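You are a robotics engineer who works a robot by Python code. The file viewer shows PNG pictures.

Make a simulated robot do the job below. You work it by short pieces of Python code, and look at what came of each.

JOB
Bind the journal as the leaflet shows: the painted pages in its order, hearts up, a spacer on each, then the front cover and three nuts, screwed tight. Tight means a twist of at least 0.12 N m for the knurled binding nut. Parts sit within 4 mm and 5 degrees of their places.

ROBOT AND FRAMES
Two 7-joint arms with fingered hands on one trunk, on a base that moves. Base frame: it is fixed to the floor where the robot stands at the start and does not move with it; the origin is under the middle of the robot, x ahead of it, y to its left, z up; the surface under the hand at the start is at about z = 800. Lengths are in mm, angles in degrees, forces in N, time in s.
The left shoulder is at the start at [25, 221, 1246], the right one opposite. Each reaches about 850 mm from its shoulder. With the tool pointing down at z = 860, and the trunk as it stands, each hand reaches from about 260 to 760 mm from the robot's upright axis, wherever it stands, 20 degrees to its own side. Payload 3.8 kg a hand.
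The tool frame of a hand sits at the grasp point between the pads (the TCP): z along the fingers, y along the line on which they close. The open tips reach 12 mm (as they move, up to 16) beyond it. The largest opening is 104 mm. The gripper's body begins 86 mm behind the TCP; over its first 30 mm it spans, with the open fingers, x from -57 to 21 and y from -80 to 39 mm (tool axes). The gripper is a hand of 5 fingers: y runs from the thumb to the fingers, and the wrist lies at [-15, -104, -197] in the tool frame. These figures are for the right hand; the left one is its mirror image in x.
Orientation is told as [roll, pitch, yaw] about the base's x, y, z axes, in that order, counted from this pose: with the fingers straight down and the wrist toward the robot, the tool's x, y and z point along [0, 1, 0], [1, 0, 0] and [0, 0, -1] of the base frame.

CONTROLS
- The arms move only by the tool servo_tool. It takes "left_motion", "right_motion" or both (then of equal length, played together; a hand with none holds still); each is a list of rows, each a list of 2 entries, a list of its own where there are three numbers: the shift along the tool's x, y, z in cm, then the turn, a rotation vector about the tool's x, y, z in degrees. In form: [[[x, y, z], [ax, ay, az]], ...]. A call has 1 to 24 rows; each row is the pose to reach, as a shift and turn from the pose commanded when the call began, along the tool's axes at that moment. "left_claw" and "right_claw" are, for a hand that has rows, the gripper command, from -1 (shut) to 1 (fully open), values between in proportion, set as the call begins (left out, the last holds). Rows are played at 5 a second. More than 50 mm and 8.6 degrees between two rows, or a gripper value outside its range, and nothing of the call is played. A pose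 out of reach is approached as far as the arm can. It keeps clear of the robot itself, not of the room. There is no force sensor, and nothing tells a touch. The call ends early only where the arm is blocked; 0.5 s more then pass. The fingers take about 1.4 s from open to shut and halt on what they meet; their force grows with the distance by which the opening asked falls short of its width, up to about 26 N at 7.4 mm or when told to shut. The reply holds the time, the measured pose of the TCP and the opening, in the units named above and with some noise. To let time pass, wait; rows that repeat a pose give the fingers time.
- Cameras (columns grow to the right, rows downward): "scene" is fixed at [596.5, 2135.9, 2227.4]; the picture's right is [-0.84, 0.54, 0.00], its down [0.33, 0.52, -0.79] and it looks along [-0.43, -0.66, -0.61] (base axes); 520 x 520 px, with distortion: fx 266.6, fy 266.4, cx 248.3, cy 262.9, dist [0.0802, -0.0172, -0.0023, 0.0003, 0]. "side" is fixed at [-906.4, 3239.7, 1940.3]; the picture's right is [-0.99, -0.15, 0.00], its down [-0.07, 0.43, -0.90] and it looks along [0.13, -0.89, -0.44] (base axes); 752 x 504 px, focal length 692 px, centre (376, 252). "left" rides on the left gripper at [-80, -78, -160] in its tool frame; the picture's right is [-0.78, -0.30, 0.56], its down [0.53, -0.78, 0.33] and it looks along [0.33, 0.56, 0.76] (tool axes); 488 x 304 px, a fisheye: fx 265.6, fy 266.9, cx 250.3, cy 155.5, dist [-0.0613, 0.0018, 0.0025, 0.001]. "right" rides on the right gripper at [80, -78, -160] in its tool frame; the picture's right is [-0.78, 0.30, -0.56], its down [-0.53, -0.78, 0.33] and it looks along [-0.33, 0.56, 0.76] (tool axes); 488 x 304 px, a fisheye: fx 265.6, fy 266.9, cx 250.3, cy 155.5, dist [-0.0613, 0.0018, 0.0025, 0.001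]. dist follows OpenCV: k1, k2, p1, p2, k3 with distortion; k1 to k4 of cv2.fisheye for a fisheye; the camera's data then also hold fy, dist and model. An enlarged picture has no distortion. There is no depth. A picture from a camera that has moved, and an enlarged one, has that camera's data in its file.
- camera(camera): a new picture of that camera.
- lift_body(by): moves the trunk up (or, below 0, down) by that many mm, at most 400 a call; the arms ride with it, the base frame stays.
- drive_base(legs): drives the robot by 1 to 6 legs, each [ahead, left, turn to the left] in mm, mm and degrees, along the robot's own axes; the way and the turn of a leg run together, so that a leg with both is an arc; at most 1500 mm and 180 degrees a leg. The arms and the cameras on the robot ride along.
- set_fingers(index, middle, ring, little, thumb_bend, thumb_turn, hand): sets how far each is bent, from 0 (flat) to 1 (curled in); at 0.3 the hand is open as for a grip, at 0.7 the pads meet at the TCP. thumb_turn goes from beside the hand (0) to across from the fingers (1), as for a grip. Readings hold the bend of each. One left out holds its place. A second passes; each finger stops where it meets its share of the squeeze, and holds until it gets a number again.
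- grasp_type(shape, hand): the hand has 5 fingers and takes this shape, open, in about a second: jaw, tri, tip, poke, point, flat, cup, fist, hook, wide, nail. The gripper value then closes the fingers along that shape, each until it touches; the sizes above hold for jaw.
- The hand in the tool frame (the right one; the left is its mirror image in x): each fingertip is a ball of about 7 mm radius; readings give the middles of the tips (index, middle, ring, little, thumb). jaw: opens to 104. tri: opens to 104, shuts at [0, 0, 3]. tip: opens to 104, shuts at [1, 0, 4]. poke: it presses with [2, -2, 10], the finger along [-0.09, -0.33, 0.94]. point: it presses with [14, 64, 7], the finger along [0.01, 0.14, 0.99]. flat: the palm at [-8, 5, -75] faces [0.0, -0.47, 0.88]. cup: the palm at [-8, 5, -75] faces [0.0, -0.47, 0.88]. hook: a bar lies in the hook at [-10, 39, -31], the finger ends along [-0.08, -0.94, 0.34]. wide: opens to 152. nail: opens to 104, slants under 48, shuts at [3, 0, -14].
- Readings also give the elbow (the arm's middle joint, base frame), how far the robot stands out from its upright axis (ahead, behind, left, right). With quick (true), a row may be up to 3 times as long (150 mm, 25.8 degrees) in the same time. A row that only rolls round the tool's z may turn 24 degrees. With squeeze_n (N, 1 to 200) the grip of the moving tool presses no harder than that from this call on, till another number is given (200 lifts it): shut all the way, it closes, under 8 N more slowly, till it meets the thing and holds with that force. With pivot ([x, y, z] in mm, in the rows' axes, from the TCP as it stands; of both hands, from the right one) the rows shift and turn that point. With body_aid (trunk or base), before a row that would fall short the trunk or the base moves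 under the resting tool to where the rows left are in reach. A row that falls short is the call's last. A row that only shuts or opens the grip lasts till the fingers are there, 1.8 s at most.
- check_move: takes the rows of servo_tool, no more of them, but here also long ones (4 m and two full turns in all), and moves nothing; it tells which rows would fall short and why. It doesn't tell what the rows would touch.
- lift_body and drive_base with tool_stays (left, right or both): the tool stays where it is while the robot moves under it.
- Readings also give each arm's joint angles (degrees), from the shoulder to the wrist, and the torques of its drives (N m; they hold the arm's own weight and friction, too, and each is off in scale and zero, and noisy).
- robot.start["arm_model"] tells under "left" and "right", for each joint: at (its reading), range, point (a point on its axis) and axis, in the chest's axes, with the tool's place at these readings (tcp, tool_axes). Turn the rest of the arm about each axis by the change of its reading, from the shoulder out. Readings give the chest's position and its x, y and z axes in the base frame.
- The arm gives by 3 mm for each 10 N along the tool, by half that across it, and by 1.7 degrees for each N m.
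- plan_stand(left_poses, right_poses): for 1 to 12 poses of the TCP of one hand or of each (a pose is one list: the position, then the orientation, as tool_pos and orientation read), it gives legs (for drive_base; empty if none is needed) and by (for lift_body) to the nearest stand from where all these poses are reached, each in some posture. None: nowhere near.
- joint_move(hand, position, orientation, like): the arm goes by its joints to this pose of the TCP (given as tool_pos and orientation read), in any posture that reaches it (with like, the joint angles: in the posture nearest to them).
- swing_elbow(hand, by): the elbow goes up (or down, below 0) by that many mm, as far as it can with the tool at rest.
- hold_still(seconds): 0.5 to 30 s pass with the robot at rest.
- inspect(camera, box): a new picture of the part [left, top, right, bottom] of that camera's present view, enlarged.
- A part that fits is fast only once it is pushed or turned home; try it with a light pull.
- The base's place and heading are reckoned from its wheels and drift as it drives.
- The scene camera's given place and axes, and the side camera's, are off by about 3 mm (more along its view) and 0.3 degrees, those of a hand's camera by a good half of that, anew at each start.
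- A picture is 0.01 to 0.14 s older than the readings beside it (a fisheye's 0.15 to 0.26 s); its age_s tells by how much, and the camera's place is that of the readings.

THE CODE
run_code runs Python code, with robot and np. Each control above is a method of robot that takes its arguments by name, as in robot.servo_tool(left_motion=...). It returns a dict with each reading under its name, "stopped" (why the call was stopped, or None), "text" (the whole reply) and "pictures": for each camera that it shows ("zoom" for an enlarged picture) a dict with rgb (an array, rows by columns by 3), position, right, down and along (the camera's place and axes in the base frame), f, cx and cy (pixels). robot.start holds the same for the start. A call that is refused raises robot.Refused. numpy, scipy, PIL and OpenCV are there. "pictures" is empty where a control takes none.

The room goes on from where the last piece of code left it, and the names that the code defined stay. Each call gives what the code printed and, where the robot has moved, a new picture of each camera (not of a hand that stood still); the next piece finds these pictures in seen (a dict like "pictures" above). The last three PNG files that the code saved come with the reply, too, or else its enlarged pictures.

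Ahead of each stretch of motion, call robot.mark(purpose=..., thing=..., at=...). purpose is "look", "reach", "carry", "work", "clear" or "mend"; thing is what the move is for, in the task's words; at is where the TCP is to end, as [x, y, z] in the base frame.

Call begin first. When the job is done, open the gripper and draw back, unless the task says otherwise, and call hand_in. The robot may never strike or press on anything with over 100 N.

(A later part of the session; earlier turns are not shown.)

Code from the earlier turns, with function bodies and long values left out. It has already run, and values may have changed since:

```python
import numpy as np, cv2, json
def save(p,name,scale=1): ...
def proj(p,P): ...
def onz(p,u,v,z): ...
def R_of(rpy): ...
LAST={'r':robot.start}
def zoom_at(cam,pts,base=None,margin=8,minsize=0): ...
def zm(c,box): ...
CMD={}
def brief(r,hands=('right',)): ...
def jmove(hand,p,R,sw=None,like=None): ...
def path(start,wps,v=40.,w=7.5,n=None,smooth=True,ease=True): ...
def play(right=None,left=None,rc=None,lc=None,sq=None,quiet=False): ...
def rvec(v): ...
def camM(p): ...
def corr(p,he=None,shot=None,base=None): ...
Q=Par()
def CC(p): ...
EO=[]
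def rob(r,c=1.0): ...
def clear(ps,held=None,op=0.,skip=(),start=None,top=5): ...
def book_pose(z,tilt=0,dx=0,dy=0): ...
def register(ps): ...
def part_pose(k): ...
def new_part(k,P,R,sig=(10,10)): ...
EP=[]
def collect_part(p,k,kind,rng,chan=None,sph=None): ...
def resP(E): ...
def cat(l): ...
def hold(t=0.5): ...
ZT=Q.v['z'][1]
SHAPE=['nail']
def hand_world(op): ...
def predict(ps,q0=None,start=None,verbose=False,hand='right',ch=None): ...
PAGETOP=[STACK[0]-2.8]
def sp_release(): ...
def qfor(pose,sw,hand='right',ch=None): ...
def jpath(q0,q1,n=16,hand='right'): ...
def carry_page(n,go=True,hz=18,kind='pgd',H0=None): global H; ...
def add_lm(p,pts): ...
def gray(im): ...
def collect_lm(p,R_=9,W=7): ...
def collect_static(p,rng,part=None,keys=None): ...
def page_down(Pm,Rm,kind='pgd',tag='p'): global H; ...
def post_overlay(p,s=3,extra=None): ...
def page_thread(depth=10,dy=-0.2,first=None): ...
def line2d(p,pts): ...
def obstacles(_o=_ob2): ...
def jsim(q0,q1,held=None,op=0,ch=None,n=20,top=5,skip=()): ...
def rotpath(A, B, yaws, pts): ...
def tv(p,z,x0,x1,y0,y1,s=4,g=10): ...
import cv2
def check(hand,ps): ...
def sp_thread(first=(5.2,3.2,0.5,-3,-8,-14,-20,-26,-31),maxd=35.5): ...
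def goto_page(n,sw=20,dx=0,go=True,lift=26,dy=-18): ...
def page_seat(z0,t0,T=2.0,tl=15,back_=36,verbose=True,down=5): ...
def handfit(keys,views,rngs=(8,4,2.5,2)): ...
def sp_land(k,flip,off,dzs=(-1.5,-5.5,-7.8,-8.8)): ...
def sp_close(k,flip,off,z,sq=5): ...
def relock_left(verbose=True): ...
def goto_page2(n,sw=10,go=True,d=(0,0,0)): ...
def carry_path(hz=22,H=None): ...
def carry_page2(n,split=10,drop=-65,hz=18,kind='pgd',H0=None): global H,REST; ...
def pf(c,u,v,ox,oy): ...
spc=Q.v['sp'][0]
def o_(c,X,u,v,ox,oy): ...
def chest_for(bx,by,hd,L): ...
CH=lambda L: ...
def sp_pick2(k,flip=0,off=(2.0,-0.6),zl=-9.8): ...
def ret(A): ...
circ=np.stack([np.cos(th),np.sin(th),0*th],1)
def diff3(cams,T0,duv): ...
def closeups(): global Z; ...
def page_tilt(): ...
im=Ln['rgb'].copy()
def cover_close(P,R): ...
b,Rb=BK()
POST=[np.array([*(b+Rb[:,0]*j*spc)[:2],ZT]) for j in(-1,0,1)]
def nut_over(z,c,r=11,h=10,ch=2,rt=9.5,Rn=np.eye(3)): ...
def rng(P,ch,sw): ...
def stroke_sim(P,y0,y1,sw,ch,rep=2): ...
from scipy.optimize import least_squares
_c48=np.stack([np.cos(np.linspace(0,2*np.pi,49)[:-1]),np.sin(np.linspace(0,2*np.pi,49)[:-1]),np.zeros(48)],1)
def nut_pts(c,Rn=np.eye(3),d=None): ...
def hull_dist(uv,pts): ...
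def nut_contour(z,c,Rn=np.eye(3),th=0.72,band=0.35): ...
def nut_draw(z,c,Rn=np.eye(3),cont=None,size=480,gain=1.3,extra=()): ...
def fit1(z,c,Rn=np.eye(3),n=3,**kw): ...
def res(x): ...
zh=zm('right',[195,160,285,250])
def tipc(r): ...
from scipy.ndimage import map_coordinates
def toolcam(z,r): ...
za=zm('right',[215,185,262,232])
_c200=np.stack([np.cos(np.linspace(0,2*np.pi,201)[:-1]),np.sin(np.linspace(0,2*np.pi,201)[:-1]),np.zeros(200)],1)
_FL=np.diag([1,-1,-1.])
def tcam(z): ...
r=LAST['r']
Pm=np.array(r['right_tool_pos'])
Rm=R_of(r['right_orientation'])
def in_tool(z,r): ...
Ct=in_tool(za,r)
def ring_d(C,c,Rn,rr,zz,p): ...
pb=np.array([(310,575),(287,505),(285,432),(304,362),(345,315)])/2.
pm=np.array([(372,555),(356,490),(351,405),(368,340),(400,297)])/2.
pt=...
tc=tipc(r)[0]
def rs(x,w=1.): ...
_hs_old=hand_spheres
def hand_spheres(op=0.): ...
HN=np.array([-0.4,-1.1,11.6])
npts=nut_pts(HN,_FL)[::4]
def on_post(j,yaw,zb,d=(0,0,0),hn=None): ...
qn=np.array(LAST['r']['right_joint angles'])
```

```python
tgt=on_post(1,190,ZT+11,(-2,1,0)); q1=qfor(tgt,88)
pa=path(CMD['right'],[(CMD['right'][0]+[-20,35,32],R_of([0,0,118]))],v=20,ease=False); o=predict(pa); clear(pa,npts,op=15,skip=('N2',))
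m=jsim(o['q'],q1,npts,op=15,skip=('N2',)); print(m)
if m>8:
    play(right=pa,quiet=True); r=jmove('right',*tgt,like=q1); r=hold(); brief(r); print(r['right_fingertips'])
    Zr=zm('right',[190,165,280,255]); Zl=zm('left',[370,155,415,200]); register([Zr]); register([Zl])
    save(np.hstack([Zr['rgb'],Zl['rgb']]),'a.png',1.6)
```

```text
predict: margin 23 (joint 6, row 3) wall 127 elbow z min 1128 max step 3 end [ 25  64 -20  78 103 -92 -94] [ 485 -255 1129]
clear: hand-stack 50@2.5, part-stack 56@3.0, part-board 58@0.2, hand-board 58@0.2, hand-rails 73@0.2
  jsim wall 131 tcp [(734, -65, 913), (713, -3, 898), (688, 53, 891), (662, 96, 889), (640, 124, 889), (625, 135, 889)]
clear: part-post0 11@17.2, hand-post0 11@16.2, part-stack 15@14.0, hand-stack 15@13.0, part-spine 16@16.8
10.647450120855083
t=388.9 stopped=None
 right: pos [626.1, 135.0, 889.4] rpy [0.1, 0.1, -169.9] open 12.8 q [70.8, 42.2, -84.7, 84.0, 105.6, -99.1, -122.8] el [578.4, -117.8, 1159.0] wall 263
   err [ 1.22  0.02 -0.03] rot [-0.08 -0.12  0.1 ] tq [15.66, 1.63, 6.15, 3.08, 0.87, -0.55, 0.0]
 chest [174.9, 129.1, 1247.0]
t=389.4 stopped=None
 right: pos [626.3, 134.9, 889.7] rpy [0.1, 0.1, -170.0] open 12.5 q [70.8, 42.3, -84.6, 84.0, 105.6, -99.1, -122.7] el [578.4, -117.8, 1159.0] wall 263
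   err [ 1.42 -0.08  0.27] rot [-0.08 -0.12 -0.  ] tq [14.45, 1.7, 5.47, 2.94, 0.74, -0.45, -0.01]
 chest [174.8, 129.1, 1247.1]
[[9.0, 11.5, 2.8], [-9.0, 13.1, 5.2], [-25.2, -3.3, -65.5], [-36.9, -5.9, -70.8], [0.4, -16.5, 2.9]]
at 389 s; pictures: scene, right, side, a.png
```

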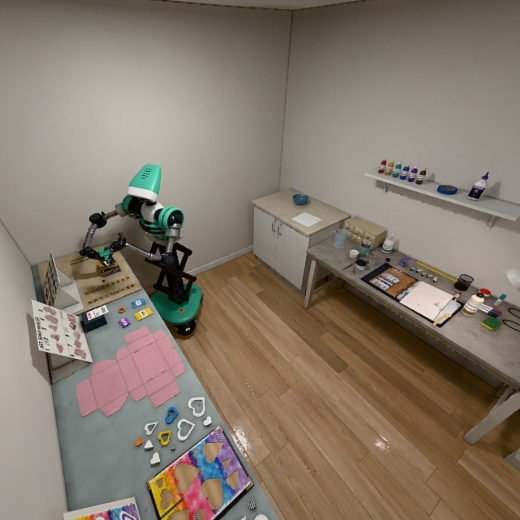

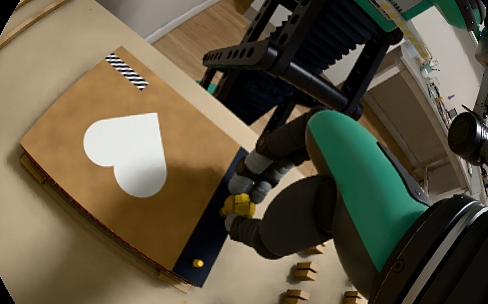

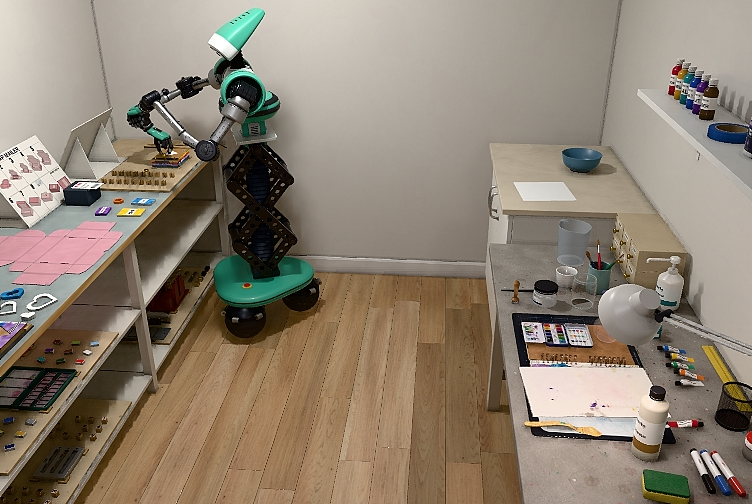

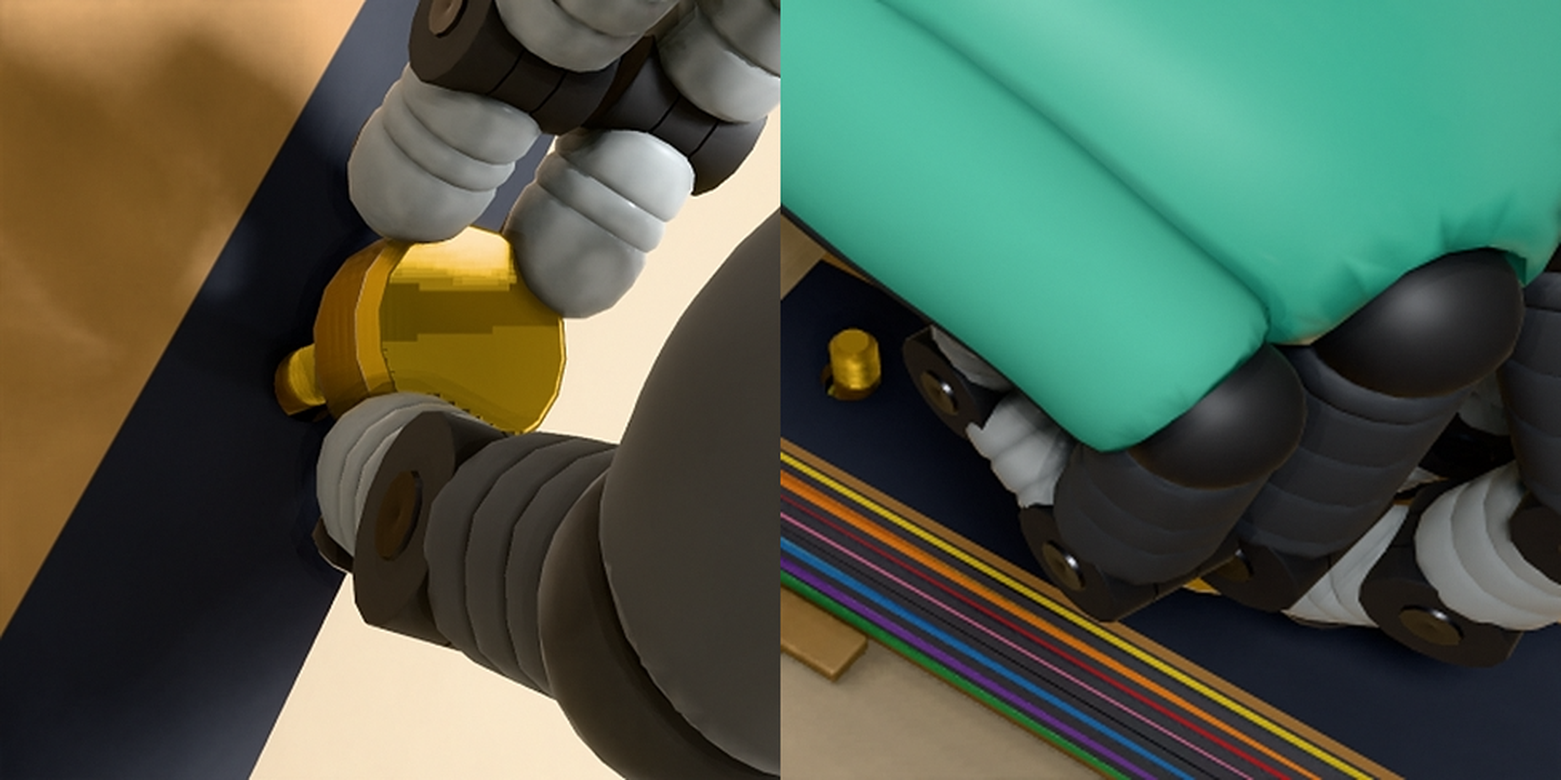

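```python
Za=zm('right',[215,185,262,232]); Zb=zm('right',[183,249,213,279]); Zc=zm('right',[10,30,260,300])
for z in (Za,Zb,Zc): z['sid']=Zr['sid']
print([z['position'] for z in (Za,Zb,Zc,Zr)],LAST['r']['right_tool_pos'])
def post_ex(j): return [(POST[j]+2*circ[::2],(0,255,0)),(POST[j]+3*circ[::2]-[0,0,1],(255,0,255)),(POST[j]+3*circ[::2]-[0,0,5.9],(255,255,255))]
r=LAST['r']; Pm=np.array(r['right_tool_pos']); Rm=R_of(r['right_orientation'])
save(np.hstack([nut_draw(Za,Pm+Rm@HN,Rm@_FL,size=800,extra=post_ex(1)),nut_draw(Zb,Pm+Rm@HN,size=800,extra=post_ex(2))]),'a.png',1)
```

```text
[array([ 716. ,   69.5, 1049.6]), array([ 716. ,   69.5, 1049.6]), array([ 716. ,   69.5, 1049.6]), array([ 716. ,   69.5, 1049.6])] [626.3, 134.9, 889.7]
at 389 s; pictures: a.png
```

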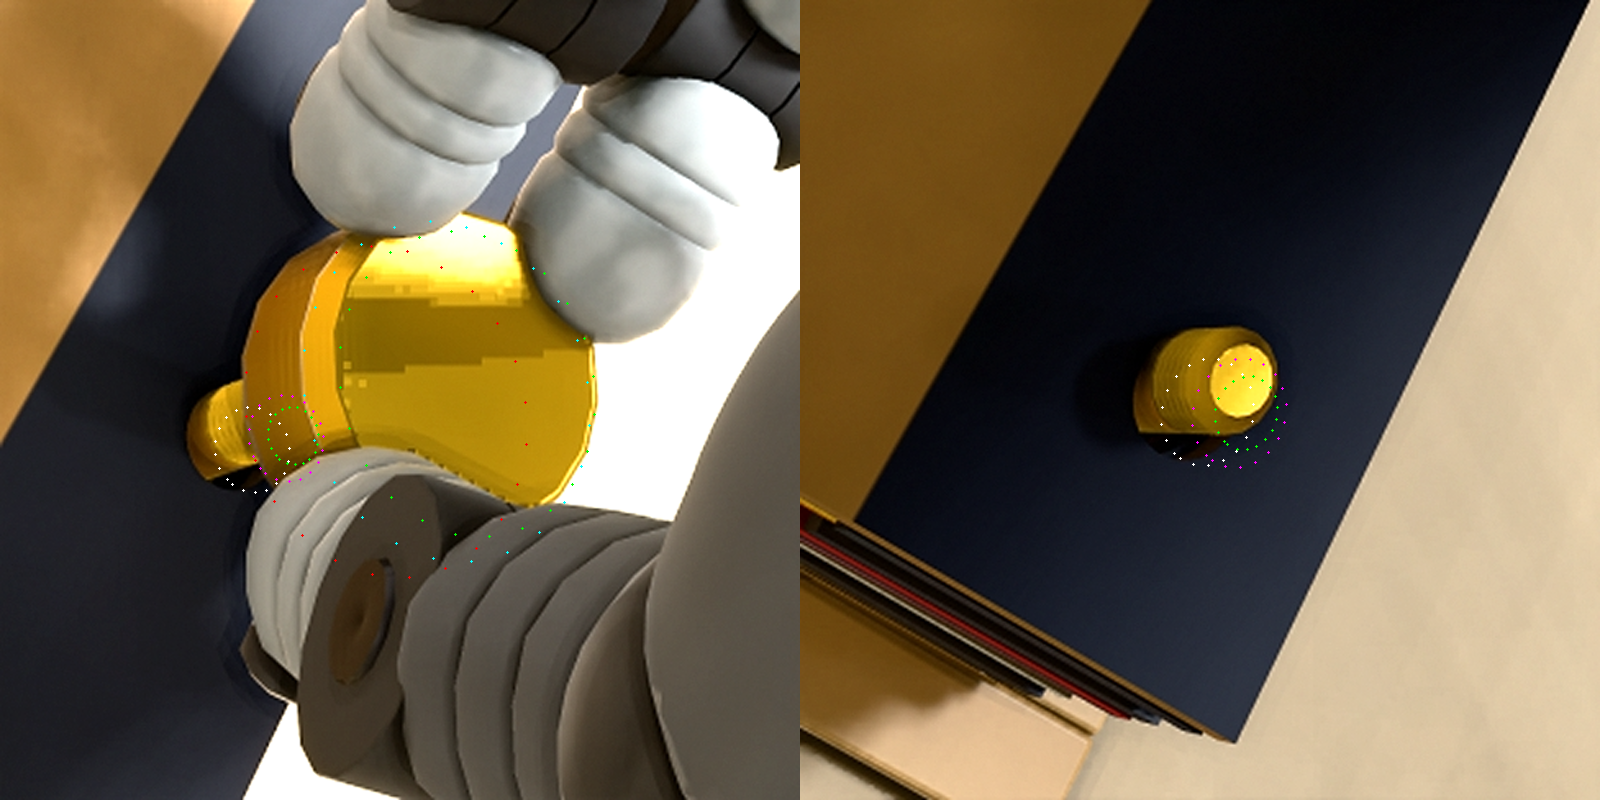

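```python
def blob_center(z,uv,rad,frac=0.8):
    im=z['rgb'].astype(float); g=im[...,0]+im[...,1]; yy,xx=np.mgrid[:g.shape[0],:g.shape[1]]
    m0=np.hypot(xx-uv[0],yy-uv[1])<rad*0.4; th=np.median(g[m0])*frac
    m=((g>th)&(np.hypot(xx-uv[0],yy-uv[1])<rad*1.35)).astype(np.uint8); m=cv2.morphologyEx(m,cv2.MORPH_OPEN,np.ones((5,5),np.uint8))
    n,lab=cv2.connectedComponents(m); m=lab==lab[int(uv[1]),int(uv[0])]; return np.array([xx[m].mean()+.5,yy[m].mean()+.5]),m.sum()
k=488/800
uvf,ar=blob_center(Zb,(441*k,381*k),36*k); print(uvf/k,ar)
for dz in(-1,0,1): print('far post, hand frame',np.asarray(onz(CC(Zb),uvf,ZT+dz)).ravel()-POST[2])
# fingertip balls as a check of the camera mount
Cw=CC(Za); T=np.array(r['right_fingertips'])[[0,1,4]]@Rm.T+Pm
im=nut_draw(Za,Pm+Rm@HN,Rm@_FL,size=976,gain=1.0)
for t in T:
    u,v=proj(Cw,t)[0]*2; rr=7*Za['f']/np.linalg.norm(t-Cw['position'])*2; cv2.circle(im,(int(u),int(v)),int(rr),(255,0,0),1); print(u,v,rr)
save(im,'a.png',1); print(tipc(r), Rm.T@(Za['position']-Pm))
```

```text
[441.83 381.42] 1240
Traceback (most recent call last):
  File "code206", line 8, in <module>
    for dz in(-1,0,1): print('far post, hand frame',np.asarray(onz(CC(Zb),uvf,ZT+dz)).ravel()-POST[2])
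                                                               ~~~^^^^^^^^^^^^^^^^^^
TypeError: onz() missing 1 required positional argument: 'z'
at 389 s; pictures: none, as the robot has not moved
```

```python
for dz in(-1,0,1): print('far post, hand frame',np.asarray(onz(CC(Zb),*uvf,ZT+dz)).ravel()-POST[2])
Cw=CC(Za); T=np.array(r['right_fingertips'])[[0,1,4]]@Rm.T+Pm
im=nut_draw(Za,Pm+Rm@HN,Rm@_FL,size=976,gain=1.0)
for t in T:
    u,v=proj(Cw,t)[0]*2; rr=7*Za['f']/np.linalg.norm(t-Cw['position'])*2; cv2.circle(im,(int(u),int(v)),int(rr),(255,0,0),1); print(u,v,rr)
save(im,'a.png',1); print(tipc(r), Rm.T@(Za['position']-Pm))
```

```text
far post, hand frame [-1.48 -0.91 -1.  ]
far post, hand frame [-1.26 -1.27  0.  ]
far post, hand frame [-1.05 -1.64  1.  ]
497.6990874806975 182.2008557731471 128.20937947585617
736.455880968091 326.02051421635144 122.20557319269072
454.07507060049534 732.67713555485 133.09133152449385
(array([-1.16, -0.7 ]), np.float64(15.874941787609549), np.float64(3.6333333333333333)) [  80.26  -77.26 -159.63]
at 389 s; pictures: a.png
```

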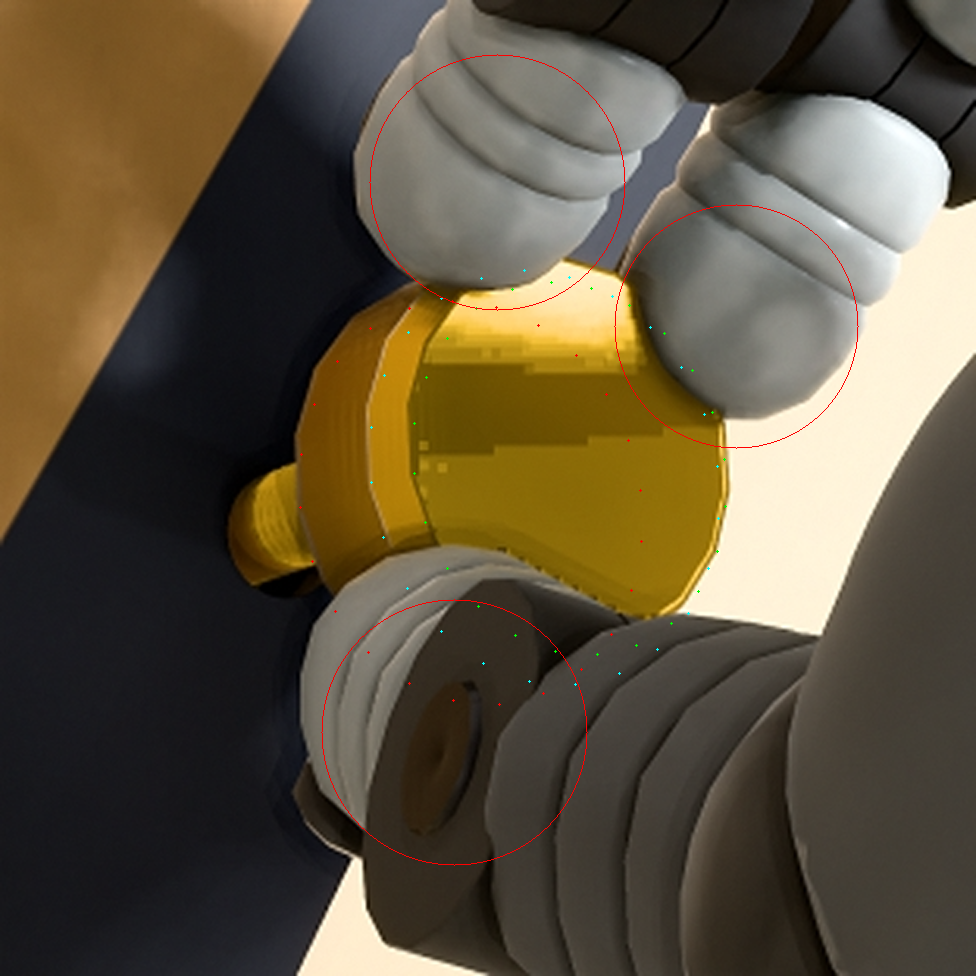

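```python
def nut_rims(C,c0,pb,pm,pt,zfix=None,tilt_w=1.):
    def rs(x):
        c=np.array([x[0],x[1],c0[2]]); Rn=rvec([x[2],x[3],0]); o=[]
        if len(pb): o.append(ring_d(C,c,Rn,11.1,0,pb))
        if len(pm): o.append(ring_d(C,c,Rn,11.1,6.9,pm))
        if len(pt): o.append(ring_d(C,c,Rn,10.2,10,pt))
        return np.r_[np.concatenate(o),x[2:4]*tilt_w]
    o=least_squares(rs,[c0[0],c0[1],0,0],loss='soft_l1'); return np.array([*o.x[:2],c0[2]]),o.x[2:],o.fun
pb=np.array([(335,590),(318,567),(300,500),(296,440),(315,365),(358,318),(400,295)])/2.; pm=np.array([(388,545),(371,490),(367,410),(385,345),(420,295)])/2.
pt=np.array([(432,535),(413,470),(408,405),(428,338),(458,297),(570,258),(620,273),(724,420),(729,487),(716,555),(682,606)])/2.
for zb in (877.5,878.5):
    c,tl_,e=nut_rims(CC(Za),[627,135,zb],pb,pm,pt,tilt_w=.3); print(c,tl_,np.abs(e).mean())
Tf=np.asarray(onz(CC(Zb),*uvf,ZT)).ravel(); Tm=Tf-Rb[:,0]*spc; print('post',Tm,'post-nut',Tm-c)
save(nut_draw(Za,c,rvec([*tl_,0]),size=976,gain=1.3,extra=[(Tm+2.95*circ[::2]-[0,0,1],(255,0,255)),(Tm+2.95*circ[::2]-[0,0,5.9],(255,255,255)),(Tm+2.95*circ[::2]-[0,0,8.9],(0,255,0))]),'a.png',1)
```

```text
[626.24 135.08 877.5 ] [-0.63 -0.66] 0.8113776136567664
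[626.85 134.7  878.5 ] [-0.79 -1.07] 0.756682201360351
post [626.63 133.29 866.83] post-nut [ -0.22  -1.41 -11.67]
at 389 s; pictures: a.png
```

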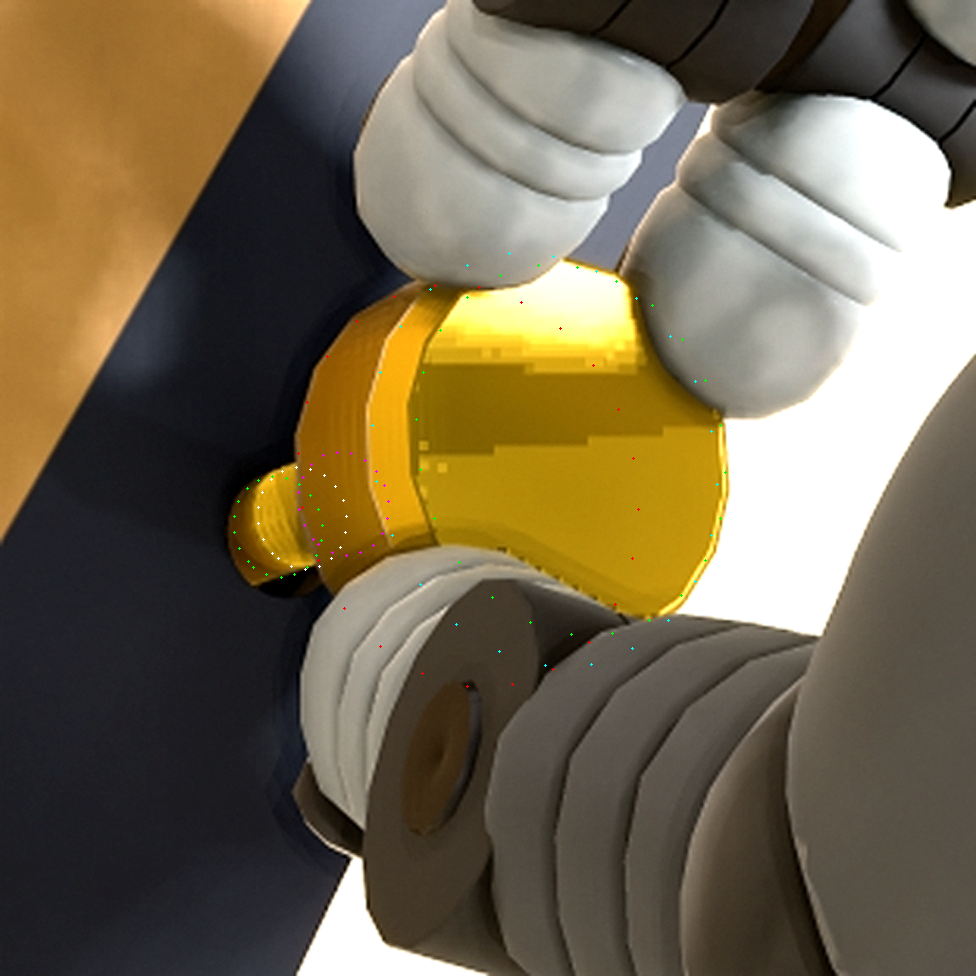

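```python
HN=np.array([-1.0,-0.8,11.3])
Pc,Rc=CMD['right']; Pn=Pc+[0.3,-1.4,0]
r=play(right=[(Pn-[0,0,dz],Rc) for dz in(4,8,10)],quiet=True); r=hold(); brief(r); print(r['right_fingertips'],tipc(r))
Za=zm('right',[215,185,262,232]); Zb=zm('right',[190,252,220,282]); register([Za,Zb])
Pm=np.array(r['right_tool_pos']); Rm=R_of(r['right_orientation']); print(Rm.T@(Za['position']-Pm))
save(np.hstack([nut_draw(Za,Pm+Rm@HN,Rm@_FL,size=800,extra=post_ex(1)),nut_draw(Zb,Pm+Rm@HN,size=800,extra=post_ex(2))]),'a.png',1)
```

```text
t=391.1 stopped=None
 right: pos [624.9, 133.9, 878.7] rpy [0.0, 0.1, -170.0] open 12.9 q [69.9, 41.9, -84.9, 83.0, 104.8, -98.4, -123.6] el [574.7, -118.4, 1153.9] wall 262
   err [-0.28  0.32 -0.73] rot [ 0.02 -0.1  -0.  ] tq [15.52, 0.88, 5.97, 3.29, 0.84, -0.34, -0.03]
 chest [174.9, 129.0, 1247.1]
[[9.2, 11.1, 4.0], [-9.0, 13.1, 5.2], [-25.2, -3.3, -65.5], [-36.9, -5.9, -70.8], [0.5, -16.6, 2.5]] (array([-1.32, -0.81]), np.float64(15.891979976310159), np.float64(3.9))
[  80.44  -78.7  -159.66]
at 391 s; pictures: scene, right, side, a.png
```

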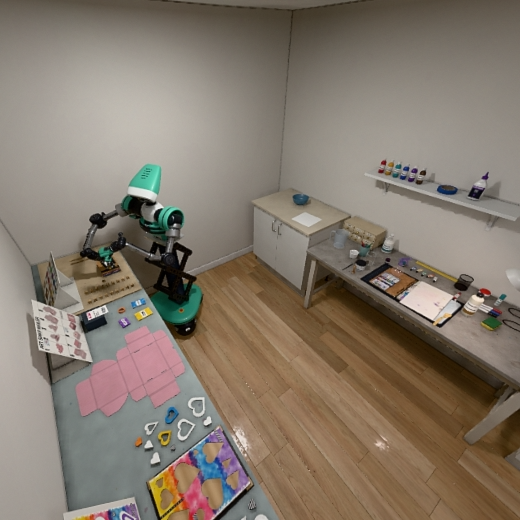

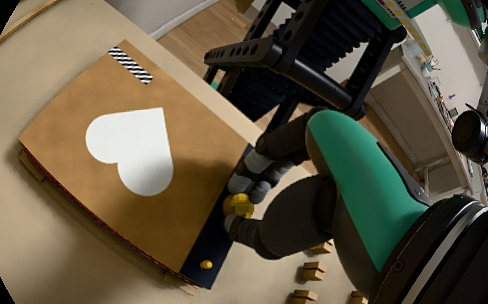

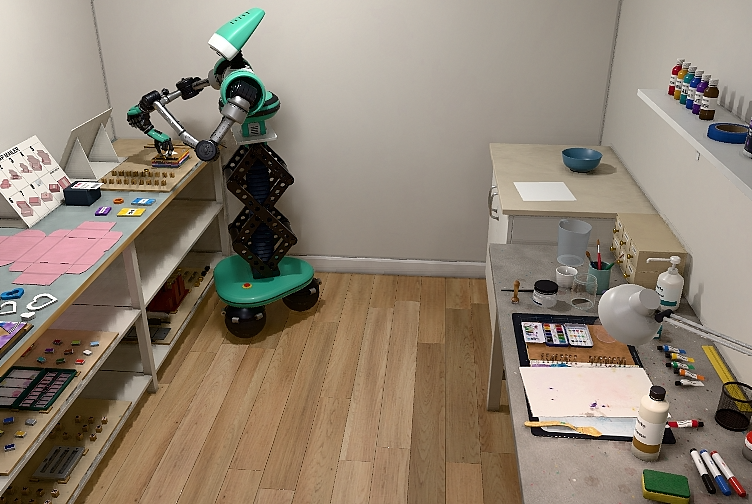

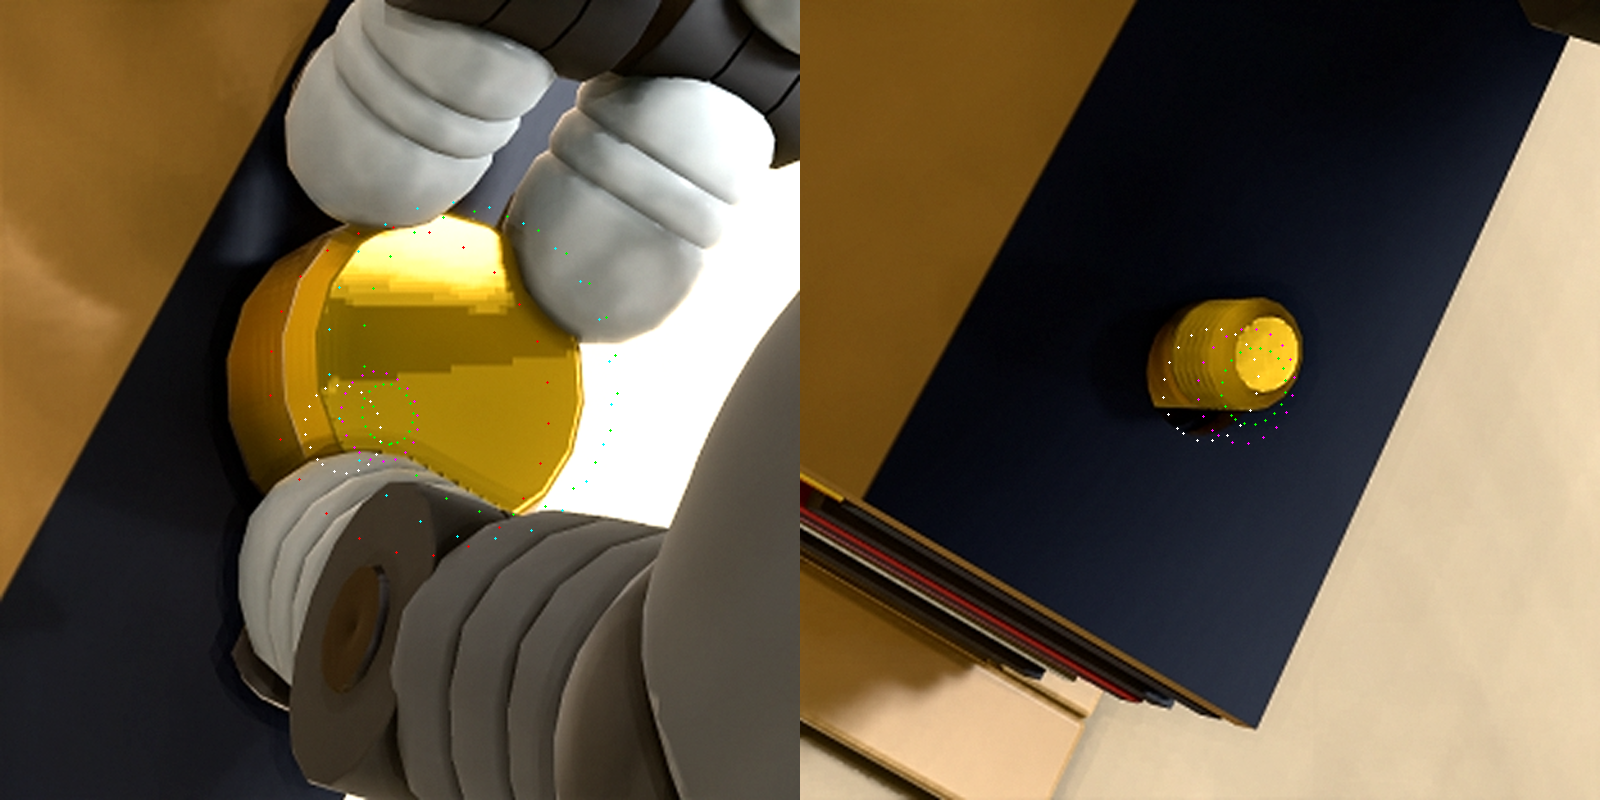

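```python
def nut_edges(z,c,Rn,rng):
    C=CC(z); im=cv2.GaussianBlur(z['rgb'].astype(np.float32),(0,0),1.0); sat=1-im[...,2]/(im[...,:2].max(2)+6)
    v=Rn.T@(C['position']-c); v2=v[:2]/np.linalg.norm(v[:2]); out=[]
    for name,rr,zz,lo,hi in (('b',11.1,0,0.25,1.1),('m',11.1,6.9,0.35,1.1),('t',10.2,10,-1.1,-0.1)):
        U=_c200[::2]; U=U[(U[:,:2]@v2>lo)&(U[:,:2]@v2<hi)]; X=(rr*U+[0,0,zz])@Rn.T+c
        uv=np.asarray(proj(C,X)); tg=np.asarray(proj(C,X+0.1*np.cross([0,0,1],U)@Rn.T))-uv; n=np.stack([tg[:,1],-tg[:,0]],1); n/=np.linalg.norm(n,axis=1)[:,None]
        n*=np.sign((n*(np.asarray(proj(C,X+0.1*U@Rn.T))-uv)).sum(1))[:,None]
        s=np.arange(-rng-4,rng+4.1,.5); Pp=uv[:,None]+s[None,:,None]*n[:,None]-.5
        I=np.stack([map_coordinates(im[...,k],[Pp[...,1],Pp[...,0]],order=1,mode='nearest') for k in range(3)],-1); S=map_coordinates(sat,[Pp[...,1],Pp[...,0]],order=1,mode='nearest')
        pts=[]
        for i in range(len(U)):
            if name=='m':
                g=np.linalg.norm(I[i,2:]-I[i,:-2],axis=1)[7:-7]; ok=S[i,8:-8]>0.45
            else:
                Y=(I[i,:,0]+I[i,:,1])/2-I[i,:,2]; g=(Y[:-2]-Y[2:])[7:-7]; ok=S[i,:-16]>0.5
            g=g*ok; j=g.argmax()
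            if g[j]>(3 if name=='m' else 4) and 0<j<len(g)-1: pts.append(uv[i]+s[j+8]*n[i])
        out.append(np.array(pts).reshape(-1,2))
    return out
def nut_fit(z,c,tilt=(0,0),tilt_w=1.5,rngs=(24,12,6,4),use_m=True):
    c=np.array(c,float); t=np.array(tilt,float); C=CC(z); k=z['f']/np.linalg.norm(C['position']-c)/9.
    for it,rng in enumerate(rngs):
        E=nut_edges(z,c,rvec([*t,0]),max(3,rng*k)); c0=c.copy(); fr=it>=len(rngs)-2 and use_m
        def rs(x):
            cc=np.array([x[0],x[1],c0[2]]); Rn=rvec([x[2],x[3],0])
            o=[ring_d(C,cc,Rn,rr,zz,p) for p,(rr,zz),u in zip(E,((11.1,0),(11.1,6.9),(10.2,10)),(1,fr,1)) if len(p) and u]
            return np.r_[rob(np.concatenate(o),max(.7,rng*k/5)),(x[2:4]-tilt)*(tilt_w if fr else 30)]
        o=least_squares(rs,[c[0],c[1],*t],max_nfev=20); c=np.array([*o.x[:2],c0[2]]); t=o.x[2:]
    return c,t,np.vstack(E),int((np.abs(o.fun[:-2])<.8).sum())
def tip_find(z,X,rng=3.):
    """centre of a post's flat tip near the predicted point X: best round edge"""
    C=CC(z); im=cv2.GaussianBlur(z['rgb'].astype(np.float32),(0,0),1.0); g=im[...,0]+im[...,1]; best=(-1e9,)
    for step,R_,c in ((.25,rng,None),(.05,.3,1)):
        c=np.zeros(2) if c is None else best[1]; best=(-1e9,)
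        ui=np.asarray(proj(C,X+1.75*_c48))-.5; uo=np.asarray(proj(C,X+2.25*_c48))-.5; J=np.asarray(proj(C,X+np.eye(3)[:2]))-np.asarray(proj(C,X))
        D=np.stack(np.meshgrid(np.arange(-R_,R_+1e-6,step),np.arange(-R_,R_+1e-6,step)),-1).reshape(-1,2)+c; S=D@J
        f=lambda u:map_coordinates(g,[(u[None,:,1]+S[:,1:2]),(u[None,:,0]+S[:,:1])],order=1,mode='nearest')
        d=f(ui)-f(uo); sc=(np.sign(d)*np.sqrt(np.abs(d))).mean(1); i=sc.argmax(); best=(sc[i],D[i])
    return X+[*best[1],0],best[0]
Tf,sc=tip_find(Zb,POST[2]); Tm=Tf-Rb[:,0]*spc; print(Tf-POST[2],sc)
for dz in (11.3,12.3,13.3):
    c,t,E,n=nut_fit(Za,[*(Pm+Rm@HN)[:2]+[-.5,-1.5],Pm[2]-dz]); print(dz,c,t,n,len(E),'post-nut',Tm-c,'tool',Rm.T@(c-Pm))
save(np.hstack([nut_draw(Za,c,rvec([*t,0]),cont=E,size=800),nut_draw(Zb,c,size=800,extra=[(Tf+2*circ,(255,0,0))])]),'a.png',1)
```

```text
[-1.8 -0.2  0. ] 13.58019
11.3 [627.78 132.77 867.4 ] [-0.91 -0.64] 61 82 post-nut [-1.68  1.59 -0.57] tool [ 1.61 -2.62 11.3 ]
12.3 [627.25 133.14 866.4 ] [-0.77 -0.54] 70 82 post-nut [-1.15  1.23  0.43] tool [ 1.16 -2.16 12.3 ]
13.3 [626.69 133.53 865.4 ] [-0.56 -0.21] 62 83 post-nut [-0.6   0.83  1.43] tool [ 0.68 -1.68 13.3 ]
at 391 s; pictures: a.png
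```

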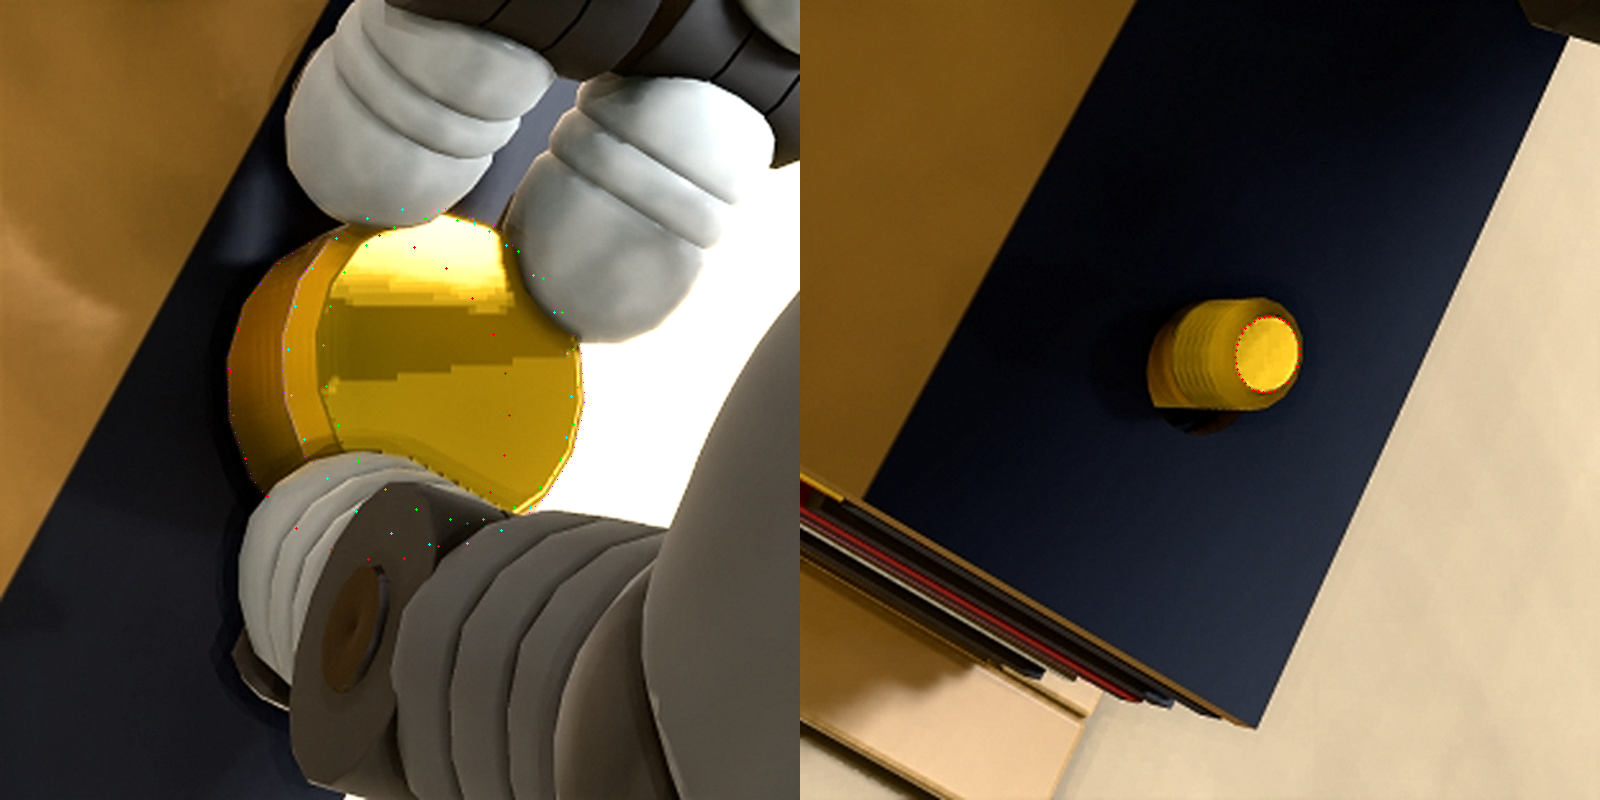

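```python
def cover_fit(Zs,zt=None):
    new_part('cov',*book_pose(PAGETOP[0] if zt is None else zt),(3,0.15))
    Q.s['cov']=np.array([3,3,3,.12,.12,1.])
    for rs_ in(16,8,5,3,3):
        EP.clear(); c=max(.4,rs_/5)
        for p in Zs: collect_part(p,'cov','cvd',rs_,None,hand_world(15))
        Q.solve(lambda:rob(cat(resP(EP)),c)/max(1,c)/1.5,['cov'],max_nfev=15)
    print('cover',part_pose('cov')[0]-book_pose(PAGETOP[0])[0],Q.v['cov'][3:],[(int((np.abs(r_)<.7).sum()),len(r_)) for r_ in resP(EP)])
    return part_pose('cov')[0]-book_pose(PAGETOP[0])[0]
Zc2=[zm('right',[10,25,180,195]),zm('right',[10,130,230,300]),zm('right',[150,110,280,300])]
for z in Zc2: z['sid']=Za['sid']
d2=cover_fit(Zc2); d1=cover_fit([Zc])
EO.clear(); 
print(Za['position'],Zc['position'])
# fingertip balls: circle fits in this picture
def ball_fit(z,X,arc):
    C=CC(z); im=cv2.GaussianBlur(z['rgb'].astype(np.float32),(0,0),1.0); u=np.asarray(proj(C,X))[0]; rr=7*z['f']/np.linalg.norm(X-C['position'])
    a=np.radians(np.arange(arc[0],arc[1],4)); n=np.stack([np.cos(a),np.sin(a)],1); best=(-1,)
    for R_ in np.arange(.9,1.06,.02)*rr:
        for du in np.arange(-30,31,1.):
            D=np.stack([np.full(61,du),np.arange(-30,31,1.)],1)+u-.5
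            f=lambda q:map_coordinates(im[...,2],[D[:,1:2]+q*n[None,:,1],D[:,:1]+q*n[None,:,0]],order=1,mode='nearest')
            sc=np.sqrt(np.abs(f(R_-1.5)-f(R_+1.5))).mean(1); i=sc.argmax()
            if sc[i]>best[0]: best=(sc[i],D[i]+.5-u,R_/rr*7)
    return best[1]/rr*7,best[2]
T=np.array(r['right_fingertips'])[[0,1,4]]@Rm.T+Pm
print(ball_fit(Za,T[0],(40,200)),ball_fit(Za,T[1],(20,190)))
for dz in (11.3,12.3,13.3):
    c,t,E,n=nut_fit(Za,[*(Pm+Rm@HN)[:2]+[-.5,-1.5],Pm[2]-dz]); C=CC(Za); px=Za['f']/np.linalg.norm(c-C['position'])
    print(dz,(np.asarray(proj(C,c))[0]-np.asarray(proj(C,Pm+Rm@[*tipc(r)[0],dz]))[0])/px)
```

```text
cover [-0.57 -0.19 -1.83] [-0.03 -0.05 -0.01] [(59, 75), (63, 90), (37, 64)]
cover [-0.05 -0.78 -1.06] [-0.   -0.01 -0.05] [(126, 157)]
[ 716.1   68.3 1038.5] [ 716.    69.5 1049.6]
(array([-1.43, -0.44]), np.float64(6.720000000000001)) (array([-1.03, -0.57]), np.float64(7.28))
11.3 [-2.96  0.25]
12.3 [-2.45  0.04]
13.3 [-1.9  -0.16]
at 391 s; pictures: 955_zoom.png, 956_zoom.png, 957_zoom.png
```

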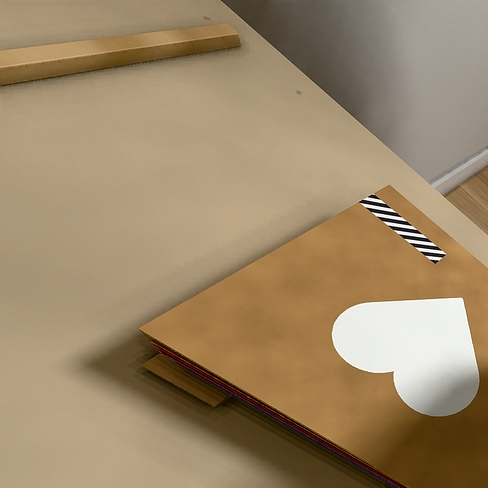

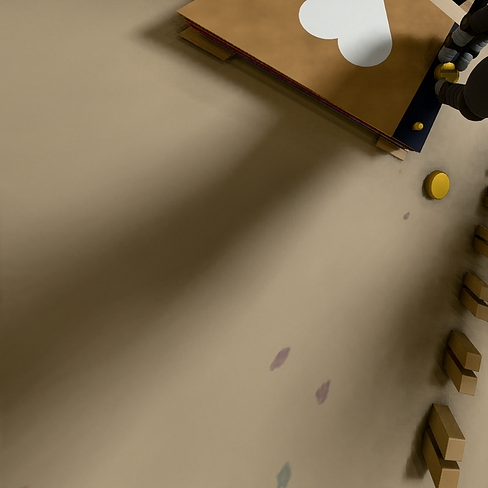

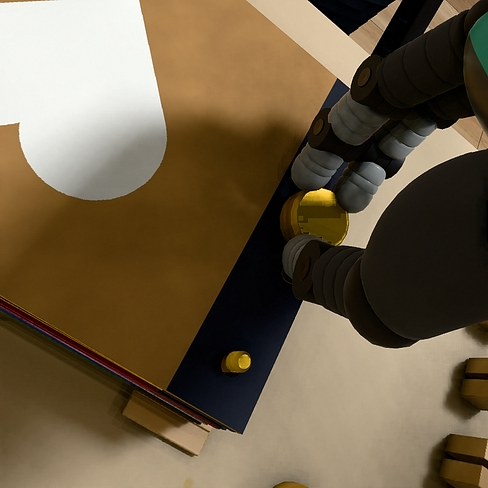

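```python
Pn=CMD['right'][0]+[-0.5,0.9,0]
r=play(right=[(Pn-[0,0,dz],Rc) for dz in(0,1.2,2.4,3.5)],quiet=True); r=hold(); brief(r); print(r['right_fingertips'],tipc(r))
def look_nut(jref=2,j=1,dzs=(11.3,12.3,13.3),name='a.png'):
    global Za,Zb
    r=LAST['r']; Pm=np.array(r['right_tool_pos']); Rm=R_of(r['right_orientation'])
    Za=zm('right',[215,185,262,232]); base=robot.camera(camera='right')['pictures']['right']
    Zb=zoom_at('right',POST[jref][None],base,15); register([Za,Zb])
    Tf,sc=tip_find(Zb,POST[jref]); Tm=Tf+Rb[:,0]*spc*(j-jref); print('ref tip',Tf-POST[jref],round(sc,1),'cam',Za['position'],Rm.T@(Za['position']-Pm))
    for dz in dzs:
        c,t,E,n=nut_fit(Za,[*(Pm+Rm@[0.3,-1.5,dz])[:2],Pm[2]-dz]); print(dz,c,'tilt',t,n,len(E),'post-nut',Tm-c,'tool',Rm.T@(c-Pm))
    save(np.hstack([nut_draw(Za,c,rvec([*t,0]),cont=E,size=800),nut_draw(Zb,c,size=800,extra=[(Tf+2*circ,(255,0,0))])]),name,1)
look_nut()
```

```text
t=392.6 stopped=None
 right: pos [625.3, 132.7, 877.8] rpy [0.0, 0.1, -170.2] open 12.3 q [69.7, 41.8, -84.8, 83.0, 104.6, -98.2, -123.6] el [579.1, -117.6, 1155.9] wall 263
   err [ 0.62 -1.78  1.87] rot [ 0.02 -0.1  -0.2 ] tq [13.05, 0.34, 4.47, 3.06, 0.82, 0.22, -0.13]
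 chest [172.7, 128.9, 1245.4]
[[9.2, 11.1, 4.0], [-8.0, 12.0, 2.5], [-25.2, -3.3, -65.5], [-36.9, -5.9, -70.8], [0.3, -17.2, 3.4]] (array([-0.08, -1.53]), np.float64(15.675072982009866), np.float64(3.3000000000000003))
ref tip [-1.75 -0.35  0.  ] 12.5 cam [ 715.2   68.6 1036.9] [  78.47  -77.96 -158.96]
11.3 [627.56 132.87 866.5 ] tilt [-0.95 -0.7 ] 68 76 post-nut [-1.42  1.34  0.33] tool [ 0.22 -2.24 11.3 ]
12.3 [627.01 133.27 865.5 ] tilt [-0.62 -0.4 ] 64 77 post-nut [-0.87  0.94  1.33] tool [-0.27 -1.76 12.3 ]
13.3 [626.38 133.66 864.5 ] tilt [-0.35 -0.1 ] 52 78 post-nut [-0.24  0.55  2.33] tool [-0.76 -1.2  13.3 ]
at 393 s; pictures: scene, side, a.png
```

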